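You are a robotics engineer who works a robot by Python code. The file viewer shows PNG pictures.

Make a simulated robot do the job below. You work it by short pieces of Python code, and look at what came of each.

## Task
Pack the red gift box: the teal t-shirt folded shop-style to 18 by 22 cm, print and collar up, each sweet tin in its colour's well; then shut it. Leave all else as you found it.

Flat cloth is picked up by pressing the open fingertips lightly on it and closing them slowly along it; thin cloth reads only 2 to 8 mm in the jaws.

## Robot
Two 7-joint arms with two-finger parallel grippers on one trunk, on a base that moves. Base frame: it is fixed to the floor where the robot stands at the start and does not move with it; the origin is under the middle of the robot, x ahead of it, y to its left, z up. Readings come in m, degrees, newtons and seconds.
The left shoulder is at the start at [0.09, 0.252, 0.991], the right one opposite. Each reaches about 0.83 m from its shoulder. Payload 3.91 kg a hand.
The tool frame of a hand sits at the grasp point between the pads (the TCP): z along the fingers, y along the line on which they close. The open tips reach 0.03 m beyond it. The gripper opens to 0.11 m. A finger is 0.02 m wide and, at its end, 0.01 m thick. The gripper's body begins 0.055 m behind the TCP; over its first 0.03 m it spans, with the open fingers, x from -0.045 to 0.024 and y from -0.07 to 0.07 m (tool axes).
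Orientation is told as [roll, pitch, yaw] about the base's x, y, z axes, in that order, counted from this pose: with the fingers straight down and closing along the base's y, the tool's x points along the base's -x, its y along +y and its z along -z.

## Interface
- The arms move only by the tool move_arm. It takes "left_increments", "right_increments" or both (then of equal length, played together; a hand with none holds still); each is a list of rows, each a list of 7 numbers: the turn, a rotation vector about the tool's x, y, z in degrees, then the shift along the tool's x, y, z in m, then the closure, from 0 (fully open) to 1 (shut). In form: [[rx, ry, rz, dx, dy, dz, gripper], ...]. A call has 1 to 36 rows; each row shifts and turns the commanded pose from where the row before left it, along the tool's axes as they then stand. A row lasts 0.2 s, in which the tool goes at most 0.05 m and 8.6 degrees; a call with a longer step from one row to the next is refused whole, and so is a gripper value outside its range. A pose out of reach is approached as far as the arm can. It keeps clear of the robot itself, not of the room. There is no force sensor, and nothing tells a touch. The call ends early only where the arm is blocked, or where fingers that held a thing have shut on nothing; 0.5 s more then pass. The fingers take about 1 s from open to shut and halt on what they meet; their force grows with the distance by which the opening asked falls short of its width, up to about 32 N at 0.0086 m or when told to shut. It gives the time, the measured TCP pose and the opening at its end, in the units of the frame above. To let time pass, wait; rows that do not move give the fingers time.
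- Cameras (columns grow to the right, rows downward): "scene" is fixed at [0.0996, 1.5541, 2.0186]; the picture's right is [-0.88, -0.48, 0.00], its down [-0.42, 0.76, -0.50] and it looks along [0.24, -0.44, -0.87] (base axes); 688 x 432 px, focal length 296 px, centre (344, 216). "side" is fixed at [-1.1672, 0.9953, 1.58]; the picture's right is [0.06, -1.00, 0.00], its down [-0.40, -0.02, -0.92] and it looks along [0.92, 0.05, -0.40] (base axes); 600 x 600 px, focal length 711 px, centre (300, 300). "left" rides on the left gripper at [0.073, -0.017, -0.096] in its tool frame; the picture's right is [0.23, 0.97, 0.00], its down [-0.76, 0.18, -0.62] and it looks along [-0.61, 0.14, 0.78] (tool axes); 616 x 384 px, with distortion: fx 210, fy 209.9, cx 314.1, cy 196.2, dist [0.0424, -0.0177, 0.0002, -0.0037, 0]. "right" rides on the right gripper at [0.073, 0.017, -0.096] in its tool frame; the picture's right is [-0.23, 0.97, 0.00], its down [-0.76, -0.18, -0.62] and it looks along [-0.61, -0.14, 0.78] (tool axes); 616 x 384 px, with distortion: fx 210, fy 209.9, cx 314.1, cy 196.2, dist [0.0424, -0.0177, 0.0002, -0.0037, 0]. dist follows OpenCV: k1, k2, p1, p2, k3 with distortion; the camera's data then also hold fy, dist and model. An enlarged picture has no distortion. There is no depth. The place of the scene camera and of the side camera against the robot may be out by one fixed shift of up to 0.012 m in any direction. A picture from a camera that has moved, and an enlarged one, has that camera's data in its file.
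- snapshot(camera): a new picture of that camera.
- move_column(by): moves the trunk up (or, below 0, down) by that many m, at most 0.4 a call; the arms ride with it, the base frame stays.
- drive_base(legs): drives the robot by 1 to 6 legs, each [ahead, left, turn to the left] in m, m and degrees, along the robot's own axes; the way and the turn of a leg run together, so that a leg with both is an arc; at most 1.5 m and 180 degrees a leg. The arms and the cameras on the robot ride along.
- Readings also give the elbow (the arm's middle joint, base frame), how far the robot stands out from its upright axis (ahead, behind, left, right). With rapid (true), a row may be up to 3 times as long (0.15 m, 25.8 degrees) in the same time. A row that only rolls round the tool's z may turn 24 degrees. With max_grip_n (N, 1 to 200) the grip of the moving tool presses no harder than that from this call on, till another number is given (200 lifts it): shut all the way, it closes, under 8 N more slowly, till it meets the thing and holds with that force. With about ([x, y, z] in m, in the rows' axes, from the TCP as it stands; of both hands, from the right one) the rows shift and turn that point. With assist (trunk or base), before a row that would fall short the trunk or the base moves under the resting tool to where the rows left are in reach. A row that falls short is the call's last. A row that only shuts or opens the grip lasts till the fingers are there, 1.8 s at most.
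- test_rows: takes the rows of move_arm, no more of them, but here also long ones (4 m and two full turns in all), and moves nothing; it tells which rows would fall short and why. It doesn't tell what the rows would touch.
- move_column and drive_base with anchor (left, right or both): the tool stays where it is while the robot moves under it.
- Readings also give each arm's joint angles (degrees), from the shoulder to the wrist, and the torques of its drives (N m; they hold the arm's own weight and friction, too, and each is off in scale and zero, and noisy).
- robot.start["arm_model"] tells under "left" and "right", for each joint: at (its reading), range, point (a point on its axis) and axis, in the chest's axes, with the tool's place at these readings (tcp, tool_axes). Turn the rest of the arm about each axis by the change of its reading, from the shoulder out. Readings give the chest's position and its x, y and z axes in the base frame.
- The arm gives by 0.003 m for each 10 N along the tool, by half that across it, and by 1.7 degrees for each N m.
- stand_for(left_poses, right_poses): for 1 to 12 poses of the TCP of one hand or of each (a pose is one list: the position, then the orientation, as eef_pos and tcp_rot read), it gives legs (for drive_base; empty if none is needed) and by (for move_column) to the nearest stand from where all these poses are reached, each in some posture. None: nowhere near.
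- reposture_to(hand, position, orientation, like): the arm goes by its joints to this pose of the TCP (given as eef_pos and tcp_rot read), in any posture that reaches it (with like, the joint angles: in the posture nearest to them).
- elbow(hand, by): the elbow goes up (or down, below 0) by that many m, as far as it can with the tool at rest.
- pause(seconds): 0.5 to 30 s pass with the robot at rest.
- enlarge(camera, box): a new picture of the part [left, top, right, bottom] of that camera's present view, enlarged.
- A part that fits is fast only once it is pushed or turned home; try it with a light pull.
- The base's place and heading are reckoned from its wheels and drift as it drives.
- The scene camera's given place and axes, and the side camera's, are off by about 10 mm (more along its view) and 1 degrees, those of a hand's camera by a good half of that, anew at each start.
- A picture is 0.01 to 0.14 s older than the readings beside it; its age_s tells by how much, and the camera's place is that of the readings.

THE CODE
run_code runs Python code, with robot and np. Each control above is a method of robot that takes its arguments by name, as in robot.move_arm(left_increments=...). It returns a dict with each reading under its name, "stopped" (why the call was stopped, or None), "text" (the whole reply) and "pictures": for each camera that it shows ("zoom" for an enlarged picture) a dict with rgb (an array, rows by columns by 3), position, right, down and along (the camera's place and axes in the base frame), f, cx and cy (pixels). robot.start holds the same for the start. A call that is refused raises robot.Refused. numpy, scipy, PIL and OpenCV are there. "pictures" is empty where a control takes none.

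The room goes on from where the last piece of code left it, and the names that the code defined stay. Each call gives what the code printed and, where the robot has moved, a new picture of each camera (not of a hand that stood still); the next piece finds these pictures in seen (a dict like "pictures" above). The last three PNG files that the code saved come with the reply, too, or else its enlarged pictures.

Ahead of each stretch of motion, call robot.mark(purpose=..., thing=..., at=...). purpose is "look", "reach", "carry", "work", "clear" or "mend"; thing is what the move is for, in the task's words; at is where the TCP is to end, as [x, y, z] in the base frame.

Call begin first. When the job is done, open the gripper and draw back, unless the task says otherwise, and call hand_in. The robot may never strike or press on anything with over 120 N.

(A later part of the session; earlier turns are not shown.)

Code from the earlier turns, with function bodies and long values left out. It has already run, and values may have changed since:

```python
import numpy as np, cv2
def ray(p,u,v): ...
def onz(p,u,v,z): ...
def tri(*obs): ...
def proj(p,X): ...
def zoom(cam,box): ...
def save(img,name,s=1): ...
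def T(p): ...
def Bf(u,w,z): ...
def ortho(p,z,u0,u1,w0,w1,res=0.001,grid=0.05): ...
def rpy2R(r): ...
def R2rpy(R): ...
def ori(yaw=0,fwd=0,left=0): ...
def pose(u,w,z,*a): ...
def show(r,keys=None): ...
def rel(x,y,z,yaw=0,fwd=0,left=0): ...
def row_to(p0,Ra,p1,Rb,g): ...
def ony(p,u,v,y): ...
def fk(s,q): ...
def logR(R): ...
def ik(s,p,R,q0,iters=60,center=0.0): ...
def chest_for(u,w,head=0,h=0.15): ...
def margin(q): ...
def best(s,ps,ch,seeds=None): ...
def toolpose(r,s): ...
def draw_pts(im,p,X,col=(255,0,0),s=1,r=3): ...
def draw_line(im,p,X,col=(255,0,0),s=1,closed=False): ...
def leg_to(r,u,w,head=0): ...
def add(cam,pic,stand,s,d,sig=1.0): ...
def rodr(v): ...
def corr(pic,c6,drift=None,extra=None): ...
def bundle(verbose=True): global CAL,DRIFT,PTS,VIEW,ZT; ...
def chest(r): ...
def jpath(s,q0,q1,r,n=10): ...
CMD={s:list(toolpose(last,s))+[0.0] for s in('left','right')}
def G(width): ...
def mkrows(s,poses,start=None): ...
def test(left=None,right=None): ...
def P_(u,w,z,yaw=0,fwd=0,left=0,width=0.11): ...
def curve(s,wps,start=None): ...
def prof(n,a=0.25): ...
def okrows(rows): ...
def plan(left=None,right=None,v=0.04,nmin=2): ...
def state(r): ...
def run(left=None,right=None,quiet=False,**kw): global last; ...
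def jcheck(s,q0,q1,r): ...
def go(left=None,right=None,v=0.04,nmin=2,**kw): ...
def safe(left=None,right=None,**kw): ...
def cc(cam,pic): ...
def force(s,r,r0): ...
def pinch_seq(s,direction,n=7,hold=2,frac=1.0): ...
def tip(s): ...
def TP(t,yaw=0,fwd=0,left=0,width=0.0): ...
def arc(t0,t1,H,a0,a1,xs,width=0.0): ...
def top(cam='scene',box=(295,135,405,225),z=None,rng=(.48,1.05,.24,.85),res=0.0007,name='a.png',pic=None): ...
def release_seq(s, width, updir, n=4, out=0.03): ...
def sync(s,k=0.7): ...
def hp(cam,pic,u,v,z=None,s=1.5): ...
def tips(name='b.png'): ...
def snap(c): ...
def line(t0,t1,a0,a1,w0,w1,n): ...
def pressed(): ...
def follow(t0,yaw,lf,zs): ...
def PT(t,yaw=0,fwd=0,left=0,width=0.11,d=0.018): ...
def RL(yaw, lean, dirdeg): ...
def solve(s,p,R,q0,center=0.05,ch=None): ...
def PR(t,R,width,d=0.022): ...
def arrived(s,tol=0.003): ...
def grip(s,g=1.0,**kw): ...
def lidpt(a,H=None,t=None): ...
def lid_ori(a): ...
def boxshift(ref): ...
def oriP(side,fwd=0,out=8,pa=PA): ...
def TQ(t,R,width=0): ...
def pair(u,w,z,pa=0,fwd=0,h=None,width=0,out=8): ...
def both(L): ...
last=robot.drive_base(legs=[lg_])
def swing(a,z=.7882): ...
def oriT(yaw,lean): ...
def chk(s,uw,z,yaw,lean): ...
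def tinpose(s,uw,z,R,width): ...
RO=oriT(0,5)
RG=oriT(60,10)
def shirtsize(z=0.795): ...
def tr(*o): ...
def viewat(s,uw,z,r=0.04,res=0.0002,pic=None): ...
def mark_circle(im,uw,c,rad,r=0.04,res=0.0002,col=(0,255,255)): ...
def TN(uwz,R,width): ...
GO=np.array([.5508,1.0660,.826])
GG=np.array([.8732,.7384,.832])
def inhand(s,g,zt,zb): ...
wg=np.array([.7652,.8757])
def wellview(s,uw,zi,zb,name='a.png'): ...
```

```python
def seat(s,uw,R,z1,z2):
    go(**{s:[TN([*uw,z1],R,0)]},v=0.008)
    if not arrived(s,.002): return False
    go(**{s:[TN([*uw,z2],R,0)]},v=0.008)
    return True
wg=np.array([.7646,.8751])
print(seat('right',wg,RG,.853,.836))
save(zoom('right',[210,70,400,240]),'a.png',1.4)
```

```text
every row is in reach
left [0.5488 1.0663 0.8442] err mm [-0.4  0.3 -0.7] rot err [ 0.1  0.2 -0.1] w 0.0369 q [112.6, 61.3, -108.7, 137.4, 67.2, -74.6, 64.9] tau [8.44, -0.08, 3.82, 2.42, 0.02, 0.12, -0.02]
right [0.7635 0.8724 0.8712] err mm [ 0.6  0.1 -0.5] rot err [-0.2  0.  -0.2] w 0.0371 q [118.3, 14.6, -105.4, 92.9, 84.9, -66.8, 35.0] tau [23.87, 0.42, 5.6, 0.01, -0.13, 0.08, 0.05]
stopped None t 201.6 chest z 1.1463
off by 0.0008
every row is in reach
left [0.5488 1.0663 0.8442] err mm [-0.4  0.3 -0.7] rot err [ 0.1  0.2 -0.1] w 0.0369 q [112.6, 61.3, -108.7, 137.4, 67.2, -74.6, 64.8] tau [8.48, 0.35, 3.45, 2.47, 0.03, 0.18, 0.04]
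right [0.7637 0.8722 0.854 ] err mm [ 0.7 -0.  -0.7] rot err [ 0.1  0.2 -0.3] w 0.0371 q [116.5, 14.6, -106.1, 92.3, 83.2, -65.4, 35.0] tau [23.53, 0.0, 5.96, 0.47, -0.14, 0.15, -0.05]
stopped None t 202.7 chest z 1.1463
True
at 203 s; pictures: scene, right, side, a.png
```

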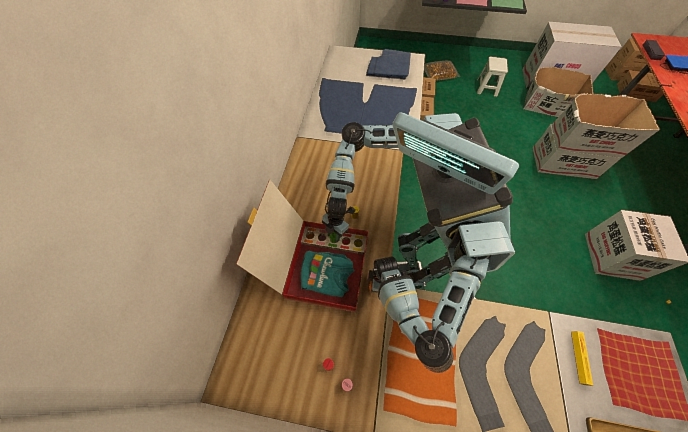

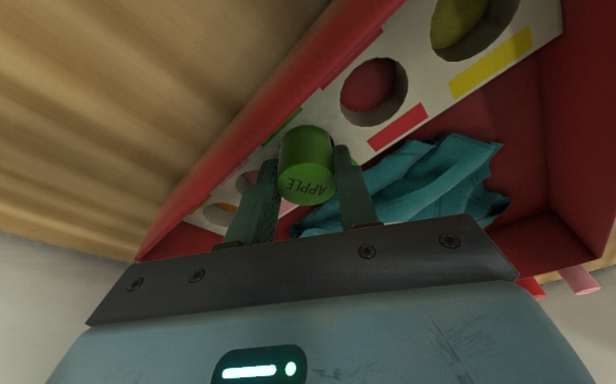

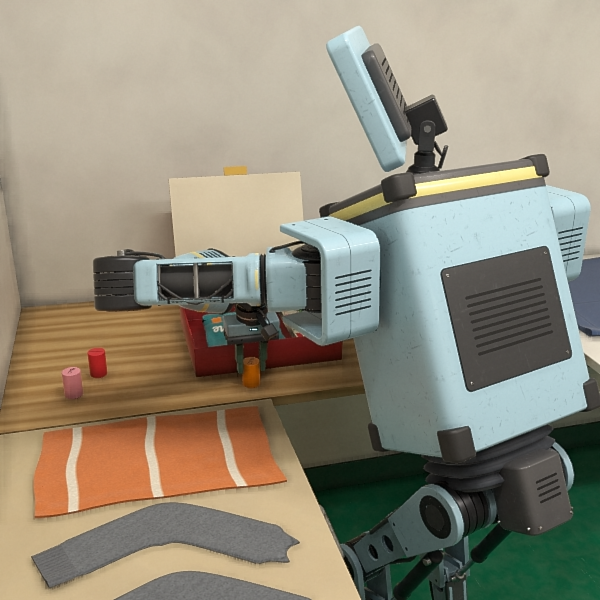

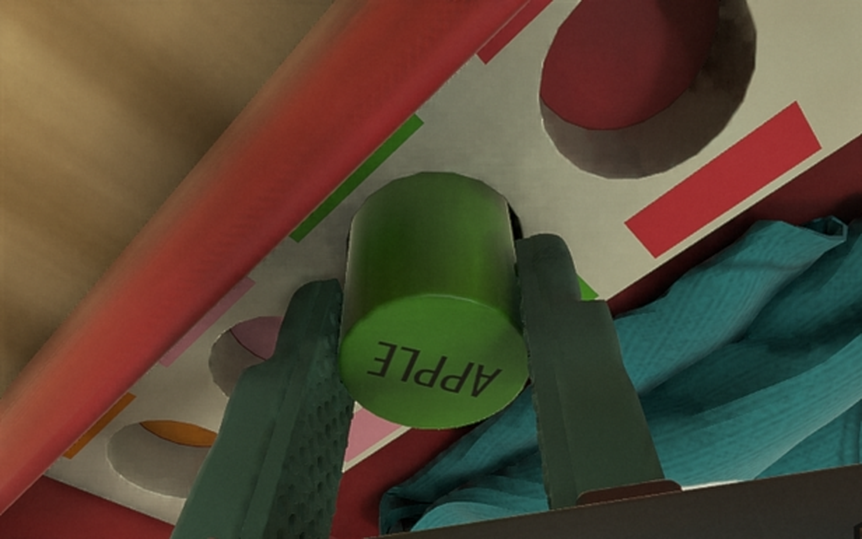

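```python
def letgo(s,uw,R,z,wd=.046):
    safe(**{s:[TN([*uw,z],R,wd)]})
RY=oriT(30,10);GY=np.array([.690,.722,.832])
robot.mark(purpose='clear',thing='green sweet tin',at=list(TN([*wg,.89],RG,0)[0]))
safe(right=[TN([*wg,.8345],RG,0)],quiet=True)
letgo('right',wg,RG,.8345,.05)
go(right=[TN([*wg,.885],RG,.05)],v=0.025)
wo=np.array([.8712,.8768])
robot.mark(purpose='carry',thing='orange sweet tin',at=list(TN([*wo,.830],RO,0)[0]))
go(right=[TN([.745,.84,.905],oriT(52,10),.055),TN([.70,.745,.905],oriT(35,10),.065),TN([*GY[:2],.888],RY,.07)],
   left=[TN(GO+[0,0,.06],RO,0),TN([.59,1.05,.925],RO,0),TN([.72,.98,.93],RO,0),TN([.85,.89,.92],RO,0),TN([*wo,.89],RO,0),TN([*wo,.866],RO,0)],v=0.035)
wellview('left',wo,.805,.866-.045)
im,c=viewat('right',GY[:2],.843);save(mark_circle(im,GY,GY,.01875),'b.png',1.5)
```

```text
every row is in reach
every row is in reach
left [0.5488 1.0663 0.8442] err mm [-0.4  0.3 -0.7] rot err [ 0.1  0.2 -0.1] w 0.0369 q [112.6, 61.3, -108.7, 137.4, 67.2, -74.6, 64.9] tau [8.82, 0.16, 3.3, 2.5, -0.02, 0.12, 0.0]
right [0.763  0.8721 0.853 ] err mm [ 0.  -0.1 -0.2] rot err [ 0.   0.1 -0.2] w 0.05 q [116.3, 14.5, -106.1, 92.4, 83.0, -65.5, 35.2] tau [23.67, 0.19, 5.56, -0.14, -0.08, 0.1, 0.01]
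stopped None t 203.9 chest z 1.1463
every row is in reach
left [0.5487 1.0664 0.8442] err mm [-0.5  0.4 -0.7] rot err [ 0.1  0.2 -0.1] w 0.0369 q [112.6, 61.3, -108.7, 137.4, 67.2, -74.6, 64.9] tau [8.92, -0.15, 3.7, 3.08, 0.04, 0.12, -0.05]
right [0.7632 0.8723 0.903 ] err mm [ 0.2  0.  -0.7] rot err [ 0.   0.1 -0.3] w 0.05 q [121.1, 15.4, -103.4, 94.3, 87.6, -69.1, 34.7] tau [23.73, 0.27, 5.85, -0.41, -0.03, 0.0, 0.04]
stopped None t 205.0 chest z 1.1464
every row is in reach
left [0.8693 0.8768 0.884 ] err mm [-0.2  0.  -0.9] rot err [-0.1  0.  -0.1] w 0.0369 q [113.9, -1.7, -98.1, 53.1, 89.3, -78.0, 40.5] tau [16.1, -0.29, 3.87, 0.72, 0.08, 0.11, -0.04]
right [0.6867 0.72   0.9062] err mm [-0.4 -0.4 -0.5] rot err [ 0.  -0.1  0. ] w 0.0704 q [126.4, 38.1, -109.0, 130.8, 76.9, -73.1, 79.4] tau [18.36, -0.52, 4.98, -0.67, -0.09, -0.06, -0.04]
stopped None t 209.2 chest z 1.1453
at 209 s; pictures: scene, right, left, side, a.png, b.png
```

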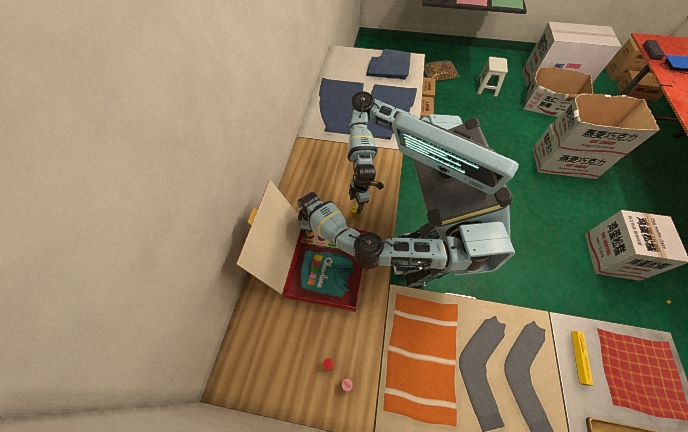

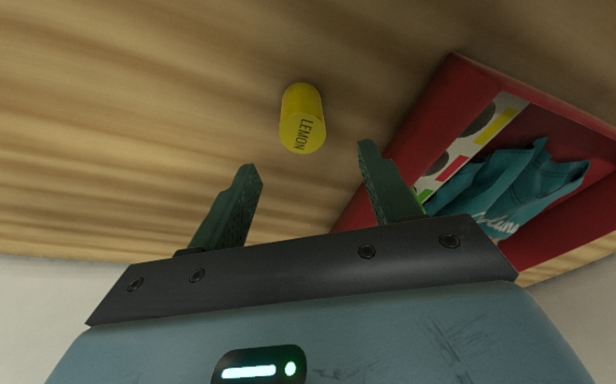

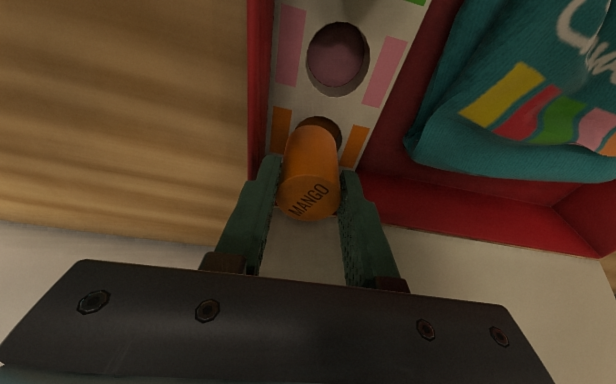

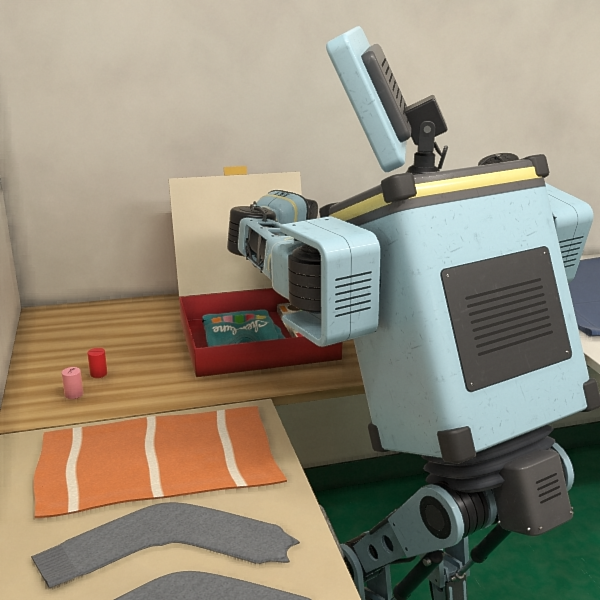

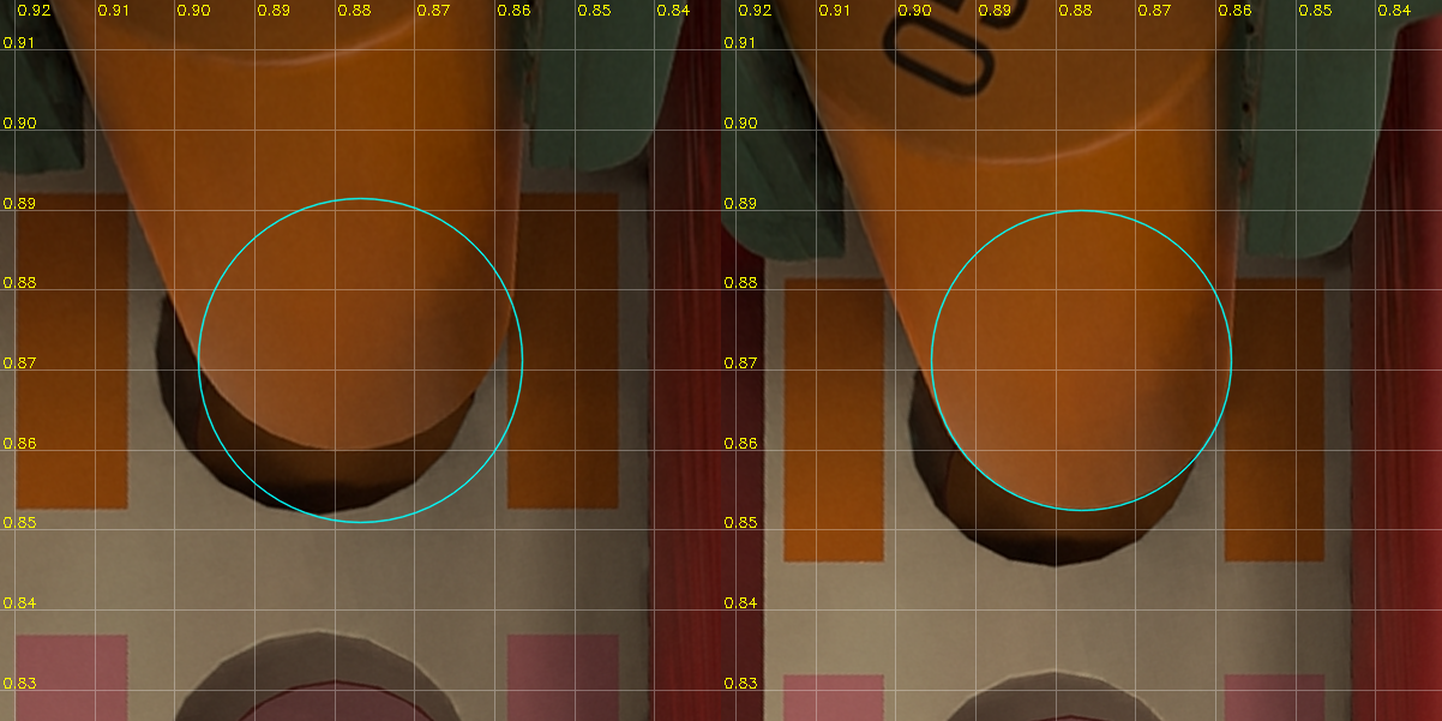

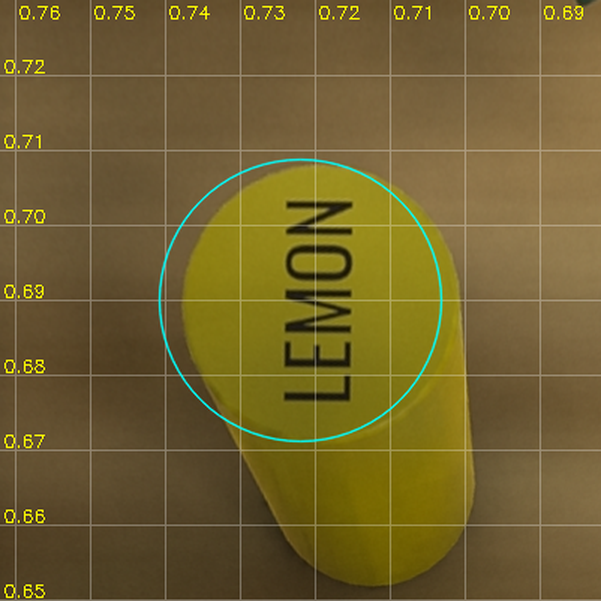

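```python
wo=np.array([.8732,.8821]);GY=np.array([.6895,.7193,.832])
go(left=[TN([*wo,.858],RO,0),TN([*wo,.846],RO,0)],right=[TN(GY+[0,0,.03],RY,.066),TN(GY,RY,.06)],v=0.012)
if arrived('left',.002) and arrived('right'):
    go(left=[TN([*wo,.829],RO,0)],v=0.008)
save(np.hstack([zoom('left',[220,90,410,260])['rgb'],zoom('right',[210,90,400,260])['rgb']]),'a.png',1.4)
```

```text
every row is in reach
left [0.871  0.8817 0.864 ] err mm [-0.5 -0.4 -0.9] rot err [-0.1  0.  -0.1] w 0.0369 q [111.9, -1.9, -98.4, 51.5, 88.2, -76.6, 39.4] tau [16.61, -1.49, 3.7, 0.63, 0.07, 0.14, 0.02]
right [0.687  0.7177 0.8498] err mm [ 0.4  0.1 -0.9] rot err [ 0.1 -0.   0. ] w 0.0605 q [119.2, 37.3, -112.7, 128.5, 67.5, -70.3, 80.8] tau [18.52, -0.14, 4.55, 1.77, -0.18, 0.03, 0.06]
stopped None t 210.8 chest z 1.1453
off by 0.0012
off by 0.001
every row is in reach
left [0.871  0.8823 0.8477] err mm [-0.5  0.2 -0.2] rot err [-0.1  0.  -0.1] w 0.0369 q [110.2, -2.3, -98.7, 50.3, 87.1, -75.3, 38.9] tau [16.13, -1.6, 3.39, 0.69, 0.01, 0.22, -0.01]
right [0.687  0.7177 0.8502] err mm [ 0.4  0.1 -0.5] rot err [ 0.1 -0.   0. ] w 0.0605 q [119.2, 37.3, -112.7, 128.5, 67.5, -70.3, 80.9] tau [18.74, 0.36, 4.74, 1.61, -0.16, 0.05, -0.03]
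stopped None t 211.8 chest z 1.1452
at 212 s; pictures: scene, right, left, side, a.png
```

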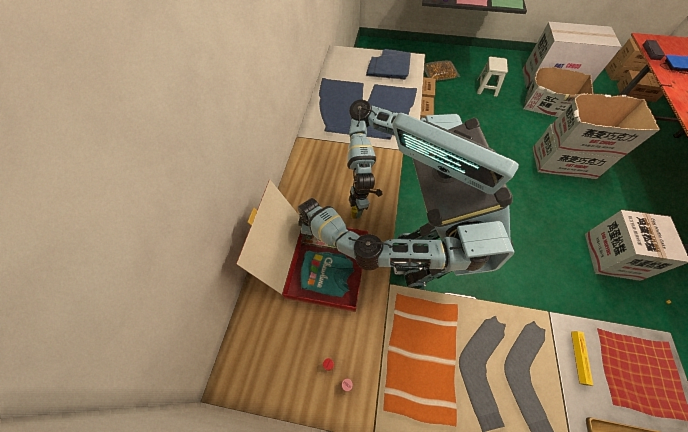

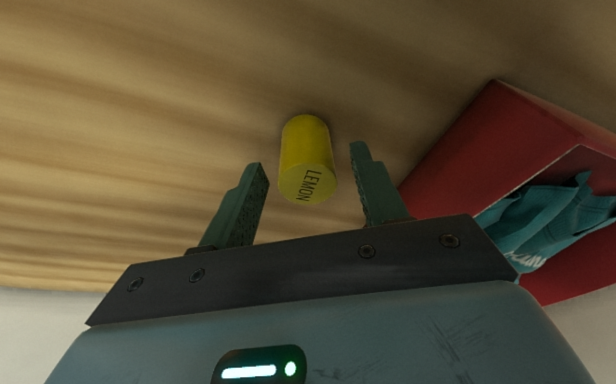

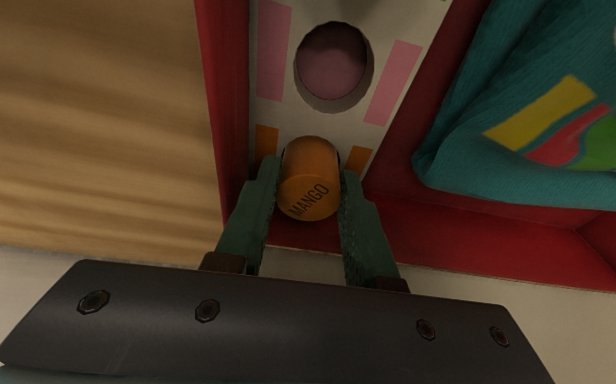

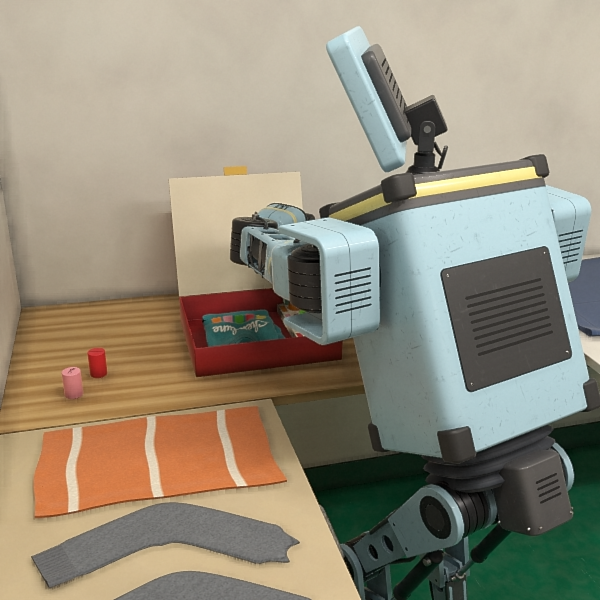

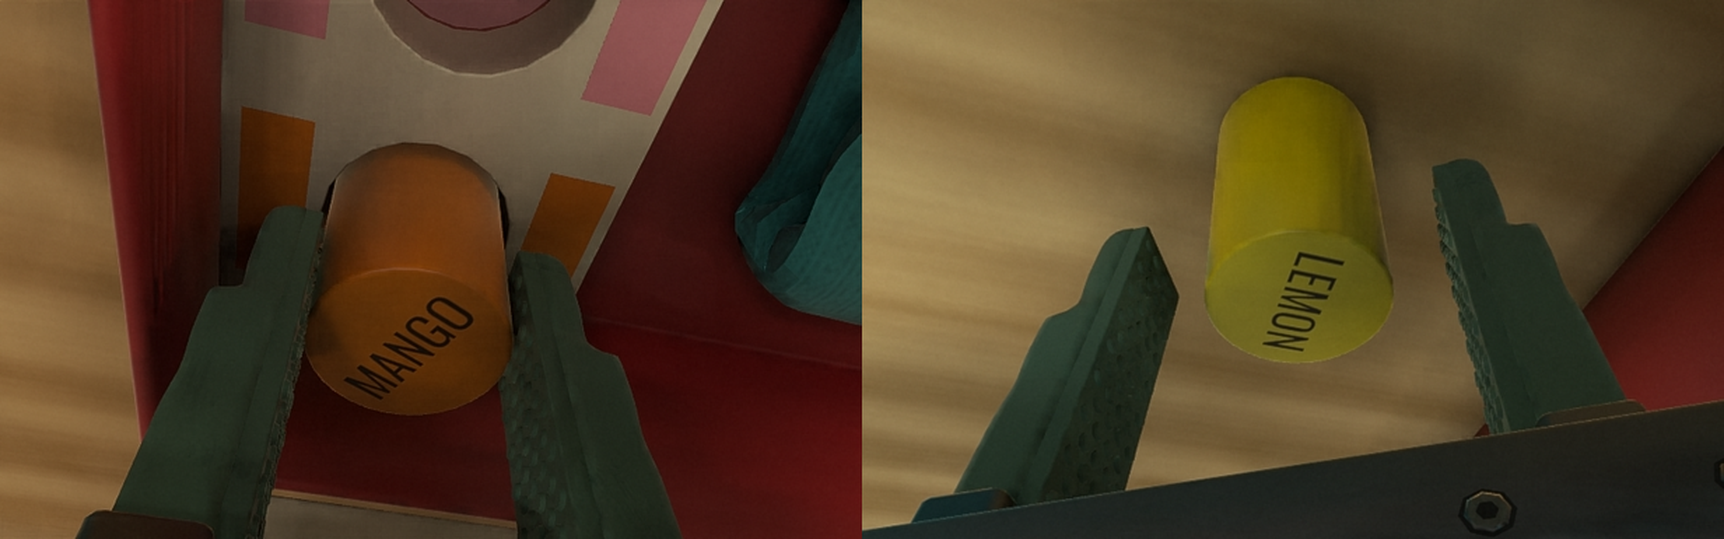

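```python
robot.mark(purpose='clear',thing='orange sweet tin',at=list(TN([*wo,.885],RO,0)[0]))
run(left=[TN([*wo,.829],RO,.045)],right=[TN(GY,RY,0)],max_grip_n=12)
print(last['right_gripper_width'],last['left_gripper_width'])
assert .034<last['right_gripper_width']<.04
go(left=[TN([*wo,.885],RO,.045)],v=0.025)
RR=oriT(25,10);RW=oriT(0,10);GR=np.array([.678,1.387,.826]);wy=np.array([.6528,.8752])
robot.mark(purpose='carry',thing='yellow sweet tin',at=list(TN([*wy,.835],RY,0)[0]))
go(left=[TN([.85,.94,.91],RO,.05),TN([.76,1.16,.92],oriT(12,8),.06),TN([.695,1.34,.905],oriT(23,10),.068),TN([*GR[:2],.885],RR,.07)],
   right=[TN(GY+[0,0,.05],RY,0),TN([.683,.75,.925],RY,0),TN([.66,.845,.928],RY,0),TN([*wy,.90],RY,0),TN([*wy,.872],RY,0)],v=0.04)
wellview('right',wy,.8105,.872-.045)
im,c=viewat('left',GR[:2],.837);save(mark_circle(im,GR,GR,.01875),'b.png',1.5)
```

```text
left [0.871  0.8823 0.8477] err mm [-0.5  0.2 -0.2] rot err [-0.1  0.  -0.1] w 0.0448 q [110.2, -2.4, -98.7, 50.3, 87.1, -75.3, 38.8] tau [15.84, -1.33, 3.8, 0.63, 0.0, 0.17, -0.01]
right [0.6871 0.7177 0.8502] err mm [ 0.5  0.1 -0.5] rot err [ 0.1 -0.   0. ] w 0.0371 q [119.3, 37.3, -112.7, 128.5, 67.5, -70.3, 80.9] tau [18.34, -0.07, 4.78, 1.57, -0.09, -0.06, 0.0]
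stopped None t 214.1 chest z 1.1453
0.0371 0.0448
every row is in reach
left [0.8709 0.8821 0.9032] err mm [-0.6  0.  -0.7] rot err [-0.1  0.  -0.1] w 0.0448 q [115.6, -1.0, -97.2, 53.6, 90.1, -79.6, 40.0] tau [16.41, -0.83, 3.72, 0.11, -0.01, 0.0, -0.01]
right [0.6871 0.7177 0.8502] err mm [ 0.5  0.1 -0.5] rot err [ 0.1 -0.1 -0. ] w 0.0371 q [119.2, 37.3, -112.7, 128.5, 67.4, -70.4, 80.9] tau [19.07, -0.15, 4.52, 1.88, -0.14, -0.05, 0.04]
stopped None t 215.1 chest z 1.1454
every row is in reach
left [0.6752 1.3854 0.9025] err mm [ 0.2 -0.2 -1.2] rot err [-0.2 -0.1 -0. ] w 0.0679 q [117.3, 67.7, -99.0, 80.4, 87.8, -72.4, 23.6] tau [10.75, -0.03, 4.84, 0.47, -0.11, 0.4, -0.01]
right [0.6497 0.8737 0.8894] err mm [-0.2  0.1 -1.3] rot err [-0.1  0.2 -0.1] w 0.0371 q [122.8, 8.8, -106.1, 111.2, 79.9, -73.4, 89.4] tau [20.07, 0.17, 5.57, -0.76, -0.14, -0.07, -0.03]
stopped None t 219.2 chest z 1.1455
at 219 s; pictures: scene, right, left, side, a.png, b.png
```

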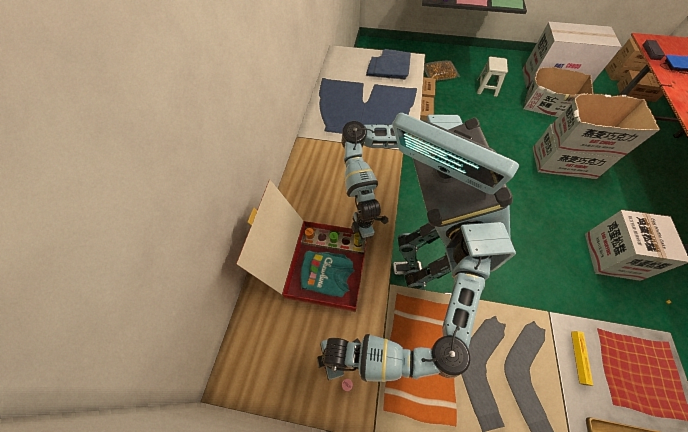

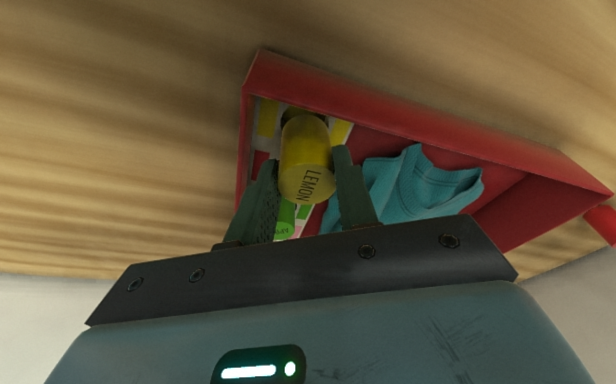

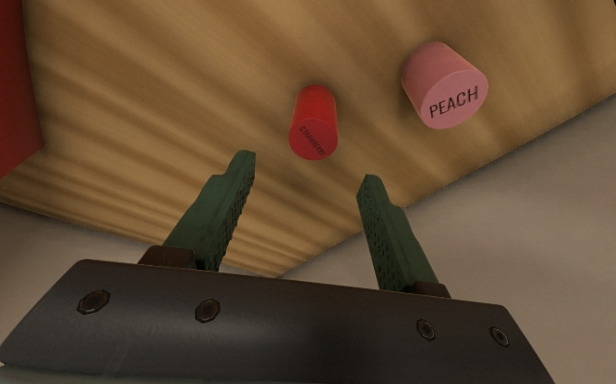

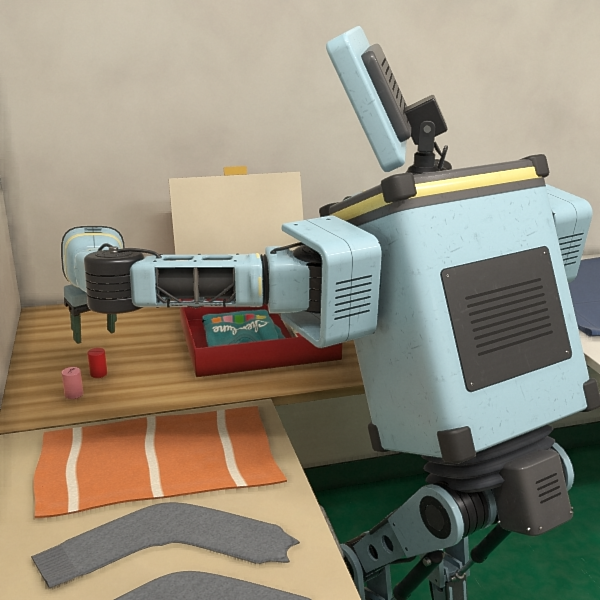

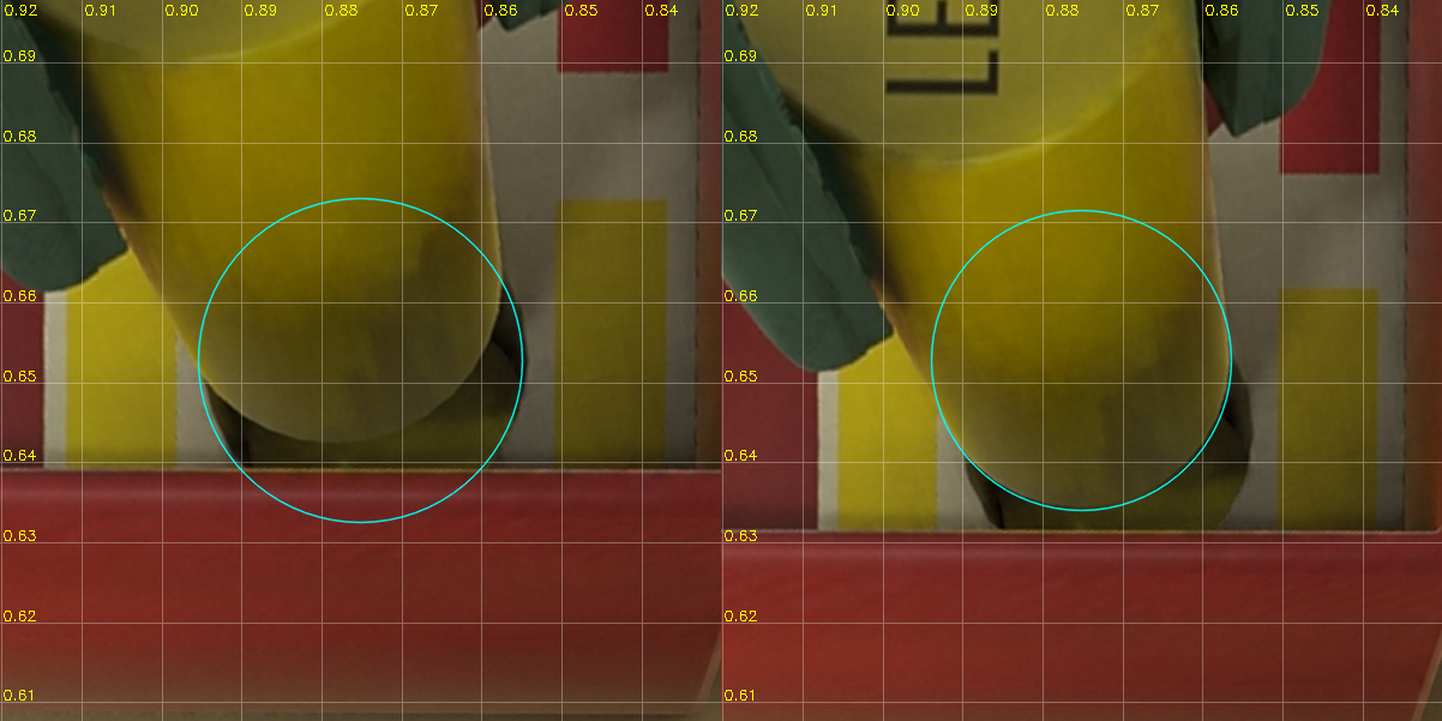

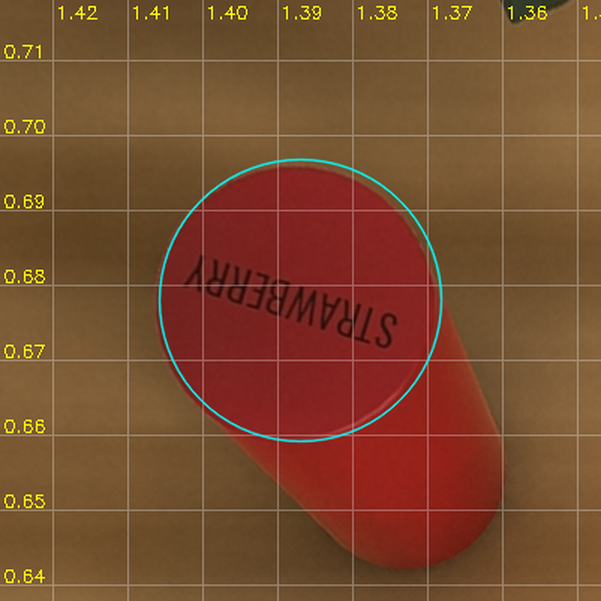

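```python
wy=np.array([.6526,.8744]);GR=np.array([.6777,1.3877,.826])
GP=np.array([.600,1.440,.826]);im,c=viewat('left',GP[:2],.837);save(mark_circle(im,GP,GP,.01875),'b.png',1.5)
go(right=[TN([*wy,.853],RY,0)],left=[TN(GR+[0,0,.03],RR,.066),TN(GR,RR,.06)],v=0.015)
if arrived('right',.002) and arrived('left'):
    go(right=[TN([*wy,.835],RY,0)],v=0.008)
save(np.hstack([zoom('left',[220,90,410,260])['rgb'],zoom('right',[210,90,400,260])['rgb']]),'a.png',1.4)
```

```text
every row is in reach
left [0.6743 1.3866 0.843 ] err mm [-0.4  0.3 -1.7] rot err [ 0.  -0.1  0.1] w 0.0589 q [111.9, 65.9, -102.2, 77.7, 87.4, -64.0, 23.6] tau [11.31, 1.61, 5.04, 0.52, 0.0, 0.16, 0.01]
right [0.6498 0.8729 0.8707] err mm [ 0.   0.2 -1. ] rot err [-0.2  0.1 -0.1] w 0.0371 q [120.6, 8.4, -107.7, 110.5, 77.4, -72.4, 89.9] tau [20.29, 0.01, 5.45, 0.08, -0.18, -0.02, -0.01]
stopped None t 221.2 chest z 1.1463
off by 0.001
off by 0.0018
every row is in reach
left [0.674  1.3866 0.8432] err mm [-0.8  0.3 -1.5] rot err [ 0.  -0.1  0.1] w 0.0589 q [111.9, 65.9, -102.2, 77.7, 87.4, -64.0, 23.6] tau [11.15, 0.53, 4.39, 0.57, 0.05, 0.26, 0.0]
right [0.6488 0.8731 0.8536] err mm [-0.9  0.4 -0.1] rot err [-0.1 -0.3 -0.1] w 0.0371 q [118.8, 7.9, -109.2, 109.9, 74.7, -71.6, 90.8] tau [20.57, 0.14, 5.02, 0.12, -0.25, -0.13, 0.01]
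stopped None t 222.2 chest z 1.1463
at 222 s; pictures: scene, right, left, side, b.png, a.png
```

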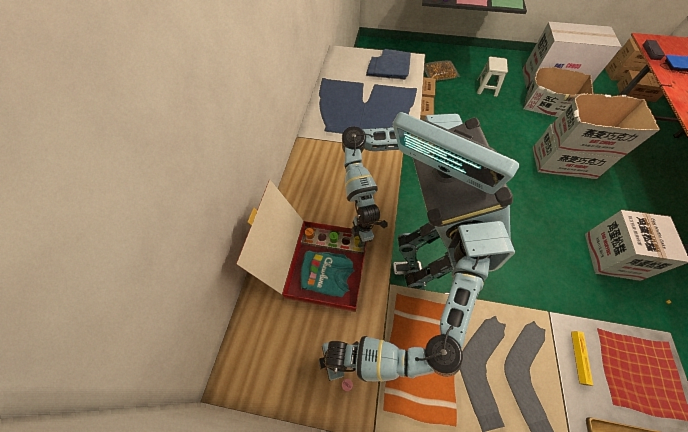

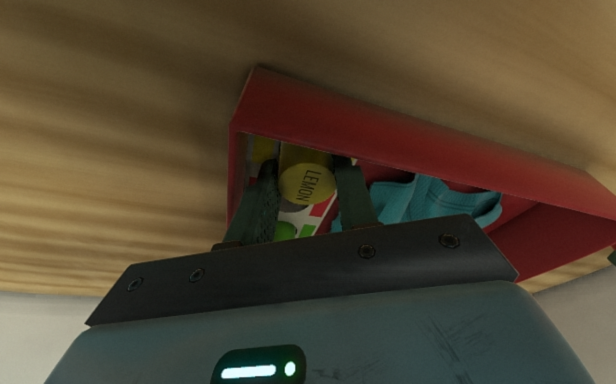

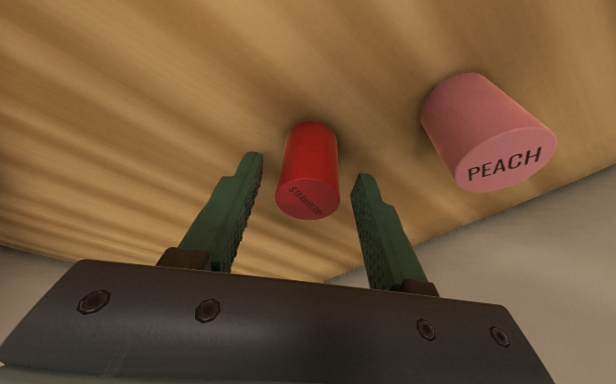

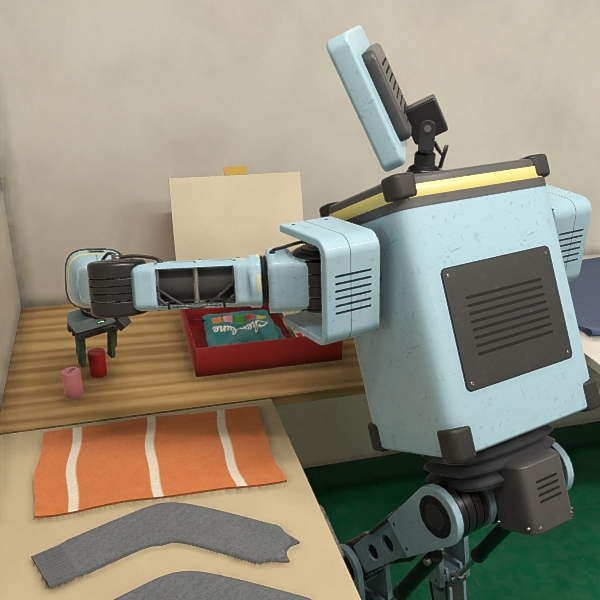

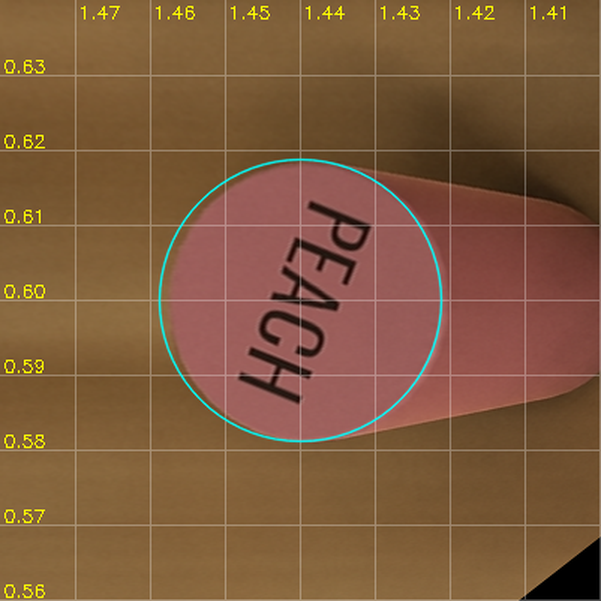

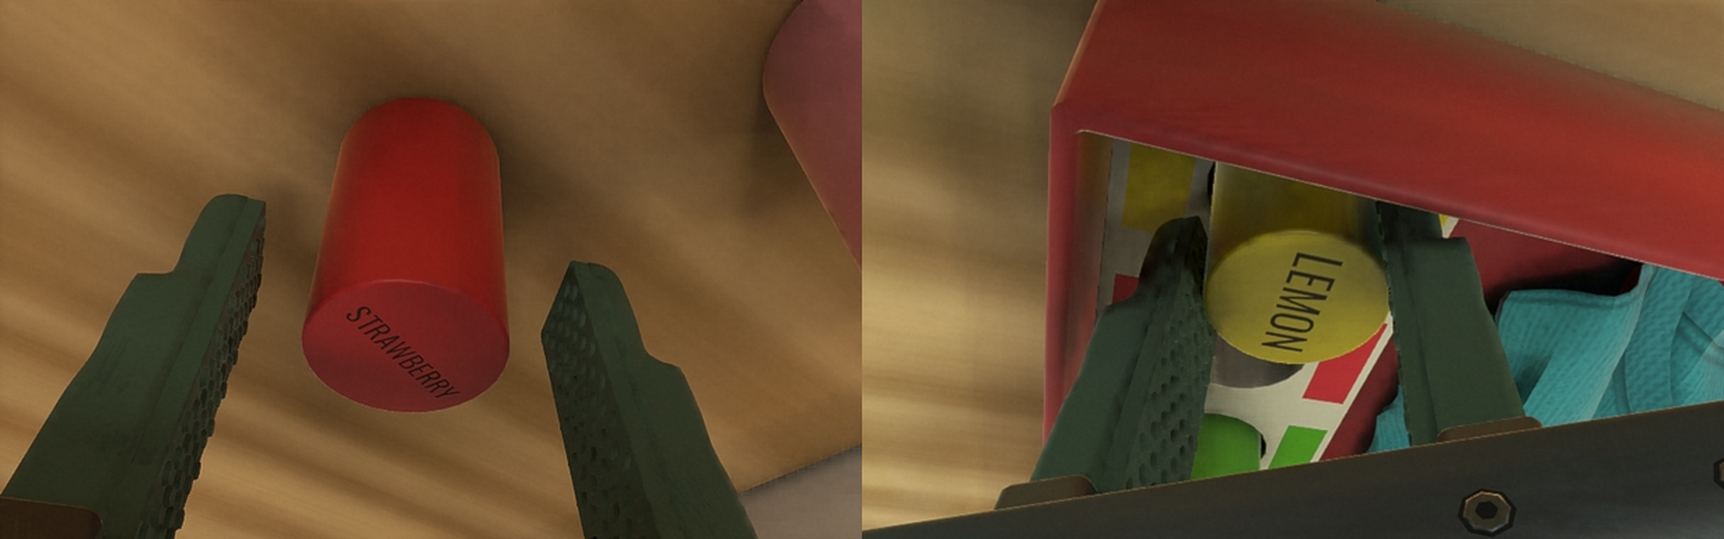

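```python
robot.mark(purpose='clear',thing='yellow sweet tin',at=list(TN([*wy,.89],RY,0)[0]))
run(right=[TN([*wy,.835],RY,.044)],left=[TN(GR,RR,0)],max_grip_n=12)
assert .034<last['left_gripper_width']<.04
go(right=[TN([*wy,.89],RY,.044)],v=0.025)
wr=np.array([.7045,.8820])
robot.mark(purpose='carry',thing='red sweet tin',at=list(TN([*wr,.829],RW,0)[0]))
go(right=[TN([.665,.83,.925],oriT(30,10),.05),TN([.70,.70,.95],oriT(32,10),.06),TN([.73,.60,.96],oriT(35,10),.07)],
   left=[TN(GR+[0,0,.05],RR,0),TN([.682,1.33,.922],oriT(22,10),0),TN([.695,1.12,.93],oriT(10,10),0),TN([.703,.92,.922],RW,0),TN([*wr,.895],RW,0),TN([*wr,.866],RW,0)],v=0.04)
wellview('left',wr,.804,.866-.044)
```

```text
left [0.6742 1.3865 0.8432] err mm [-0.5  0.2 -1.5] rot err [ 0.1 -0.   0.1] w 0.0369 q [111.8, 65.9, -102.1, 77.7, 87.3, -64.1, 23.7] tau [11.04, 0.97, 4.61, 0.23, 0.03, 0.35, -0.01]
right [0.6488 0.8731 0.8525] err mm [-0.9  0.4 -1.2] rot err [-0.1 -0.3 -0.1] w 0.0439 q [118.7, 7.9, -109.2, 109.9, 74.6, -71.6, 90.7] tau [20.36, 0.21, 5.52, 0.2, -0.1, -0.03, -0.01]
stopped None t 224.5 chest z 1.1463
every row is in reach
left [0.6747 1.3867 0.8432] err mm [ 0.   0.4 -1.5] rot err [ 0.1 -0.   0.1] w 0.0369 q [111.9, 65.8, -102.0, 77.6, 87.3, -64.2, 23.7] tau [11.51, 0.04, 4.74, 0.72, 0.01, 0.29, -0.01]
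right [0.6498 0.8724 0.9087] err mm [ 0.1 -0.4 -0. ] rot err [-0.2  0.1 -0.1] w 0.0439 q [124.5, 9.3, -104.5, 111.9, 82.1, -74.6, 89.0] tau [19.73, 0.72, 5.51, -0.99, -0.07, 0.01, -0.05]
stopped None t 225.6 chest z 1.1459
every row is in reach
left [0.7005 0.8824 0.8838] err mm [-0.7  0.4 -0.9] rot err [0.1 0.2 0. ] w 0.0369 q [115.7, 19.4, -100.3, 108.9, 75.8, -77.9, 77.0] tau [13.14, -0.67, 5.19, 1.43, -0.05, 0.16, 0.02]
right [0.7267 0.5975 0.9783] err mm [-0.6 -0.6 -0.4] rot err [-0.1  0.  -0.2] w 0.068 q [134.5, 64.8, -104.0, 133.5, 89.4, -79.8, 48.6] tau [14.18, -1.41, 4.81, -1.23, -0.16, 0.03, -0.07]
stopped None t 230.0 chest z 1.1459
at 230 s; pictures: scene, right, left, side, a.png
```

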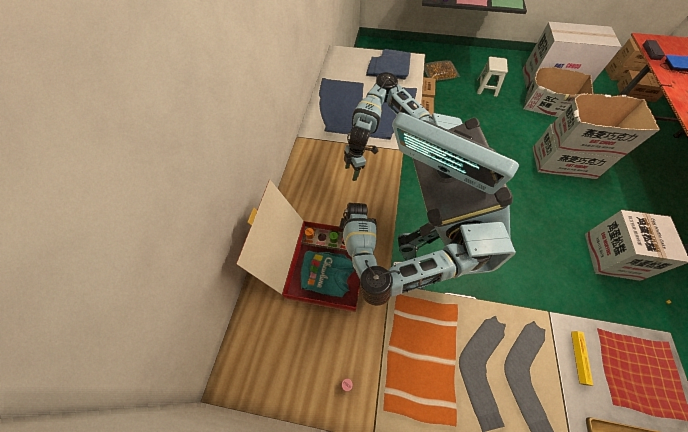

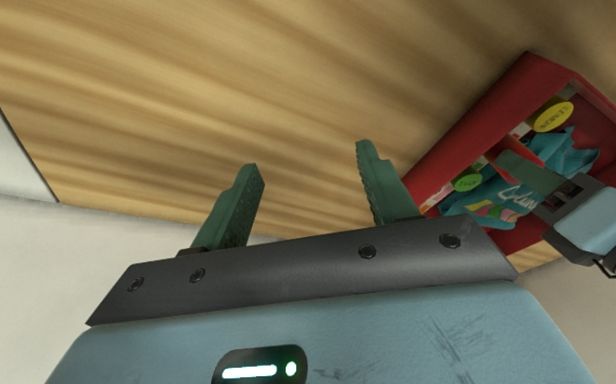

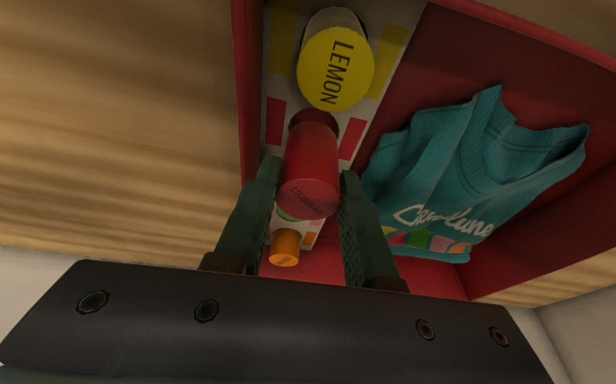

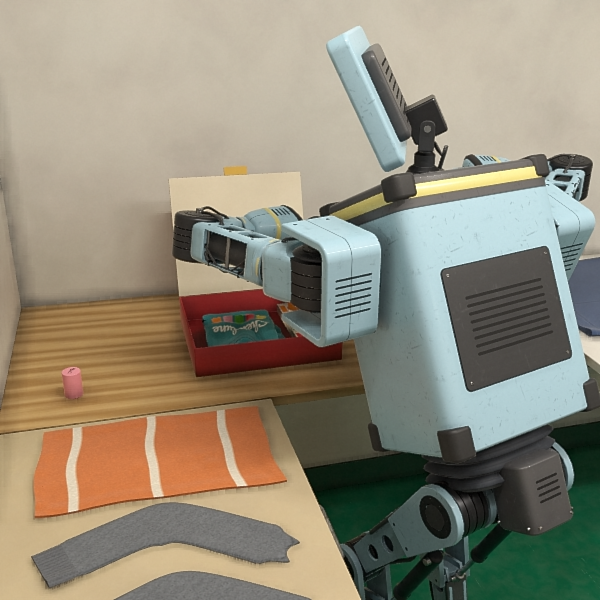

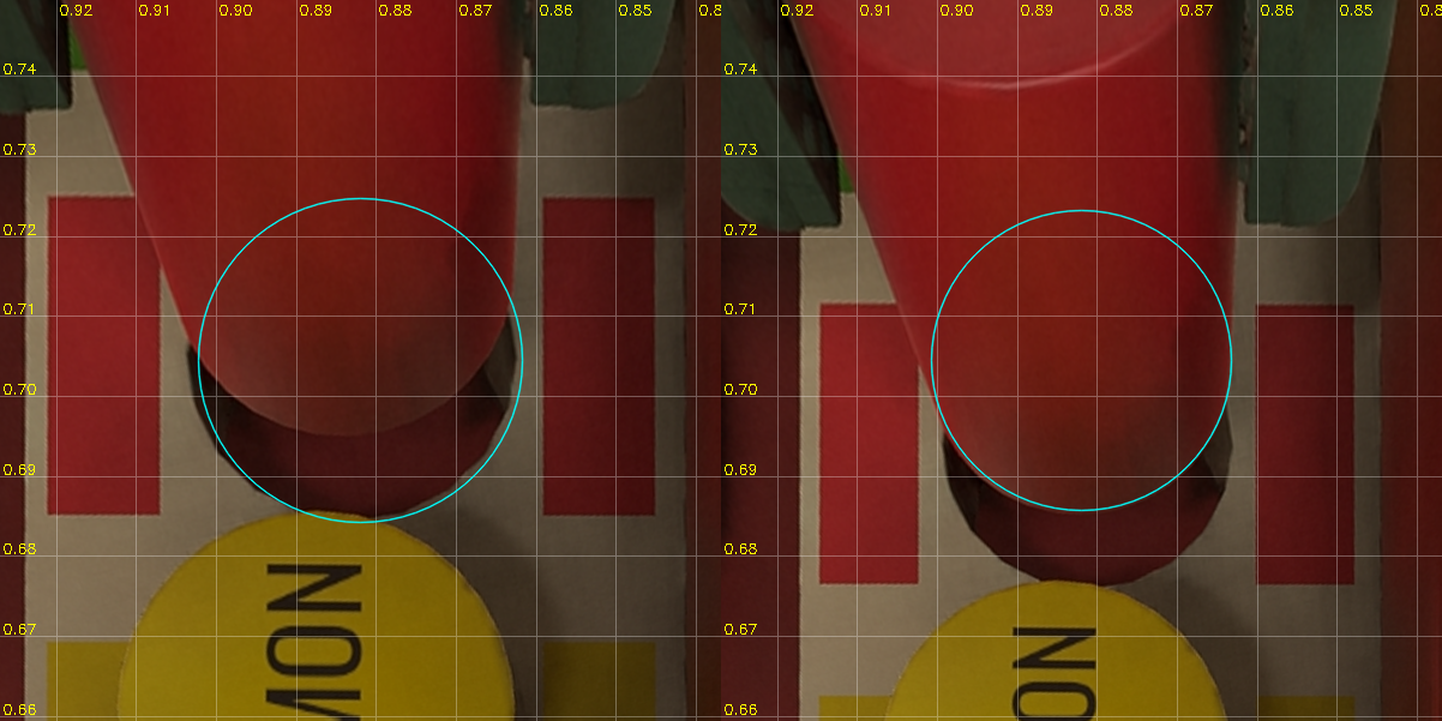

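```python
wr=np.array([.7052,.8828])
ok=seat('left',wr,RW,.846,.828)
if ok and arrived('left',.0025):
    save(zoom('left',[220,50,410,260]),'a.png',1.4)
    robot.mark(purpose='clear',thing='red sweet tin',at=list(TN([*wr,.885],RW,0)[0]))
    letgo('left',wr,RW,.828,.045)
    go(left=[TN([*wr,.885],RW,.045)],v=0.025)
    GP=np.array([.600,1.439,.826])
    robot.mark(purpose='reach',thing='pink sweet tin',at=list(TN(GP,RR,0)[0]))
    go(left=[TN([.697,.94,.91],RW,.05),TN([.655,1.18,.92],oriT(12,10),.06),TN([.61,1.39,.905],oriT(23,10),.068),TN([*GP[:2],.885],RR,.07)],v=0.04)
    im,c=viewat('left',GP[:2],.837);save(mark_circle(im,GP,GP,.01875),'b.png',1.5)
    p=top('scene',(275,215,385,315),z=0.843,rng=(.58,.95,.80,1.21),res=0.0005,name='c.png')
```

```text
every row is in reach
left [0.7012 0.8825 0.864 ] err mm [-0.7 -0.3 -0.7] rot err [0.1 0.2 0. ] w 0.0369 q [114.2, 19.0, -102.3, 107.8, 73.9, -76.0, 77.1] tau [13.47, -0.26, 5.29, 1.44, -0.01, -0.01, 0.01]
right [0.7265 0.5976 0.9782] err mm [-0.7 -0.5 -0.5] rot err [-0.1  0.  -0.2] w 0.068 q [134.4, 64.7, -104.1, 133.5, 89.3, -79.8, 48.6] tau [14.46, -1.69, 4.84, -1.34, -0.12, 0.04, 0.01]
stopped None t 231.7 chest z 1.1463
off by 0.001
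every row is in reach
left [0.7012 0.8827 0.8468] err mm [-0.7 -0.1  0.1] rot err [0.1 0.2 0.1] w 0.0369 q [112.4, 18.7, -103.3, 106.9, 71.8, -75.0, 77.2] tau [11.76, -1.35, 4.31, 0.87, -0.08, 0.08, 0.13]
right [0.7263 0.5976 0.9783] err mm [-1.  -0.5 -0.4] rot err [-0.1  0.  -0.2] w 0.068 q [134.4, 64.7, -104.1, 133.5, 89.3, -79.8, 48.6] tau [14.27, -1.63, 4.85, -1.26, -0.12, 0.06, -0.04]
stopped None t 232.7 chest z 1.1464
off by 0.0007
every row is in reach
left [0.7013 0.8825 0.8457] err mm [-0.6 -0.3 -1. ] rot err [0.2 0.2 0.1] w 0.0448 q [112.3, 18.6, -103.4, 106.8, 71.7, -74.9, 77.3] tau [12.42, -0.1, 4.96, 1.73, -0.04, 0.22, 0.0]
right [0.7265 0.5975 0.9781] err mm [-0.8 -0.6 -0.6] rot err [-0.1  0.  -0.2] w 0.068 q [134.4, 64.7, -104.1, 133.5, 89.3, -79.8, 48.6] tau [14.87, -1.75, 5.01, -1.48, -0.11, 0.04, -0.03]
stopped None t 233.3 chest z 1.1463
every row is in reach
left [0.701  0.8828 0.904 ] err mm [-0.9 -0.   0.3] rot err [ 0.   0.2 -0. ] w 0.0448 q [118.3, 19.7, -99.4, 109.5, 78.6, -78.8, 76.7] tau [12.61, -0.27, 4.58, 0.46, -0.03, -0.02, -0.02]
right [0.7264 0.5976 0.9784] err mm [-0.9 -0.6 -0.3] rot err [-0.1  0.  -0.2] w 0.068 q [134.7, 64.8, -103.9, 133.6, 89.6, -80.0, 48.6] tau [14.39, -1.58, 5.06, -1.15, -0.12, 0.05, 0.03]
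stopped None t 234.3 chest z 1.145
every row is in reach
left [0.597  1.438  0.9023] err mm [-0.   0.4 -1.4] rot err [-0.2  0.1 -0.2] w 0.0686 q [121.2, 79.3, -103.2, 83.5, 89.5, -71.7, 14.4] tau [8.49, -2.34, 5.21, 0.77, -0.14, 0.37, 0.06]
right [0.7265 0.5976 0.9786] err mm [-0.7 -0.5 -0.1] rot err [-0.1  0.  -0.2] w 0.068 q [135.8, 64.7, -105.2, 133.6, 89.7, -79.5, 48.6] tau [13.86, -1.57, 4.77, -1.24, -0.14, 0.11, 0.0]
stopped None t 238.4 chest z 1.145
at 238 s; pictures: scene, left, side, a.png, b.png, c.png
```

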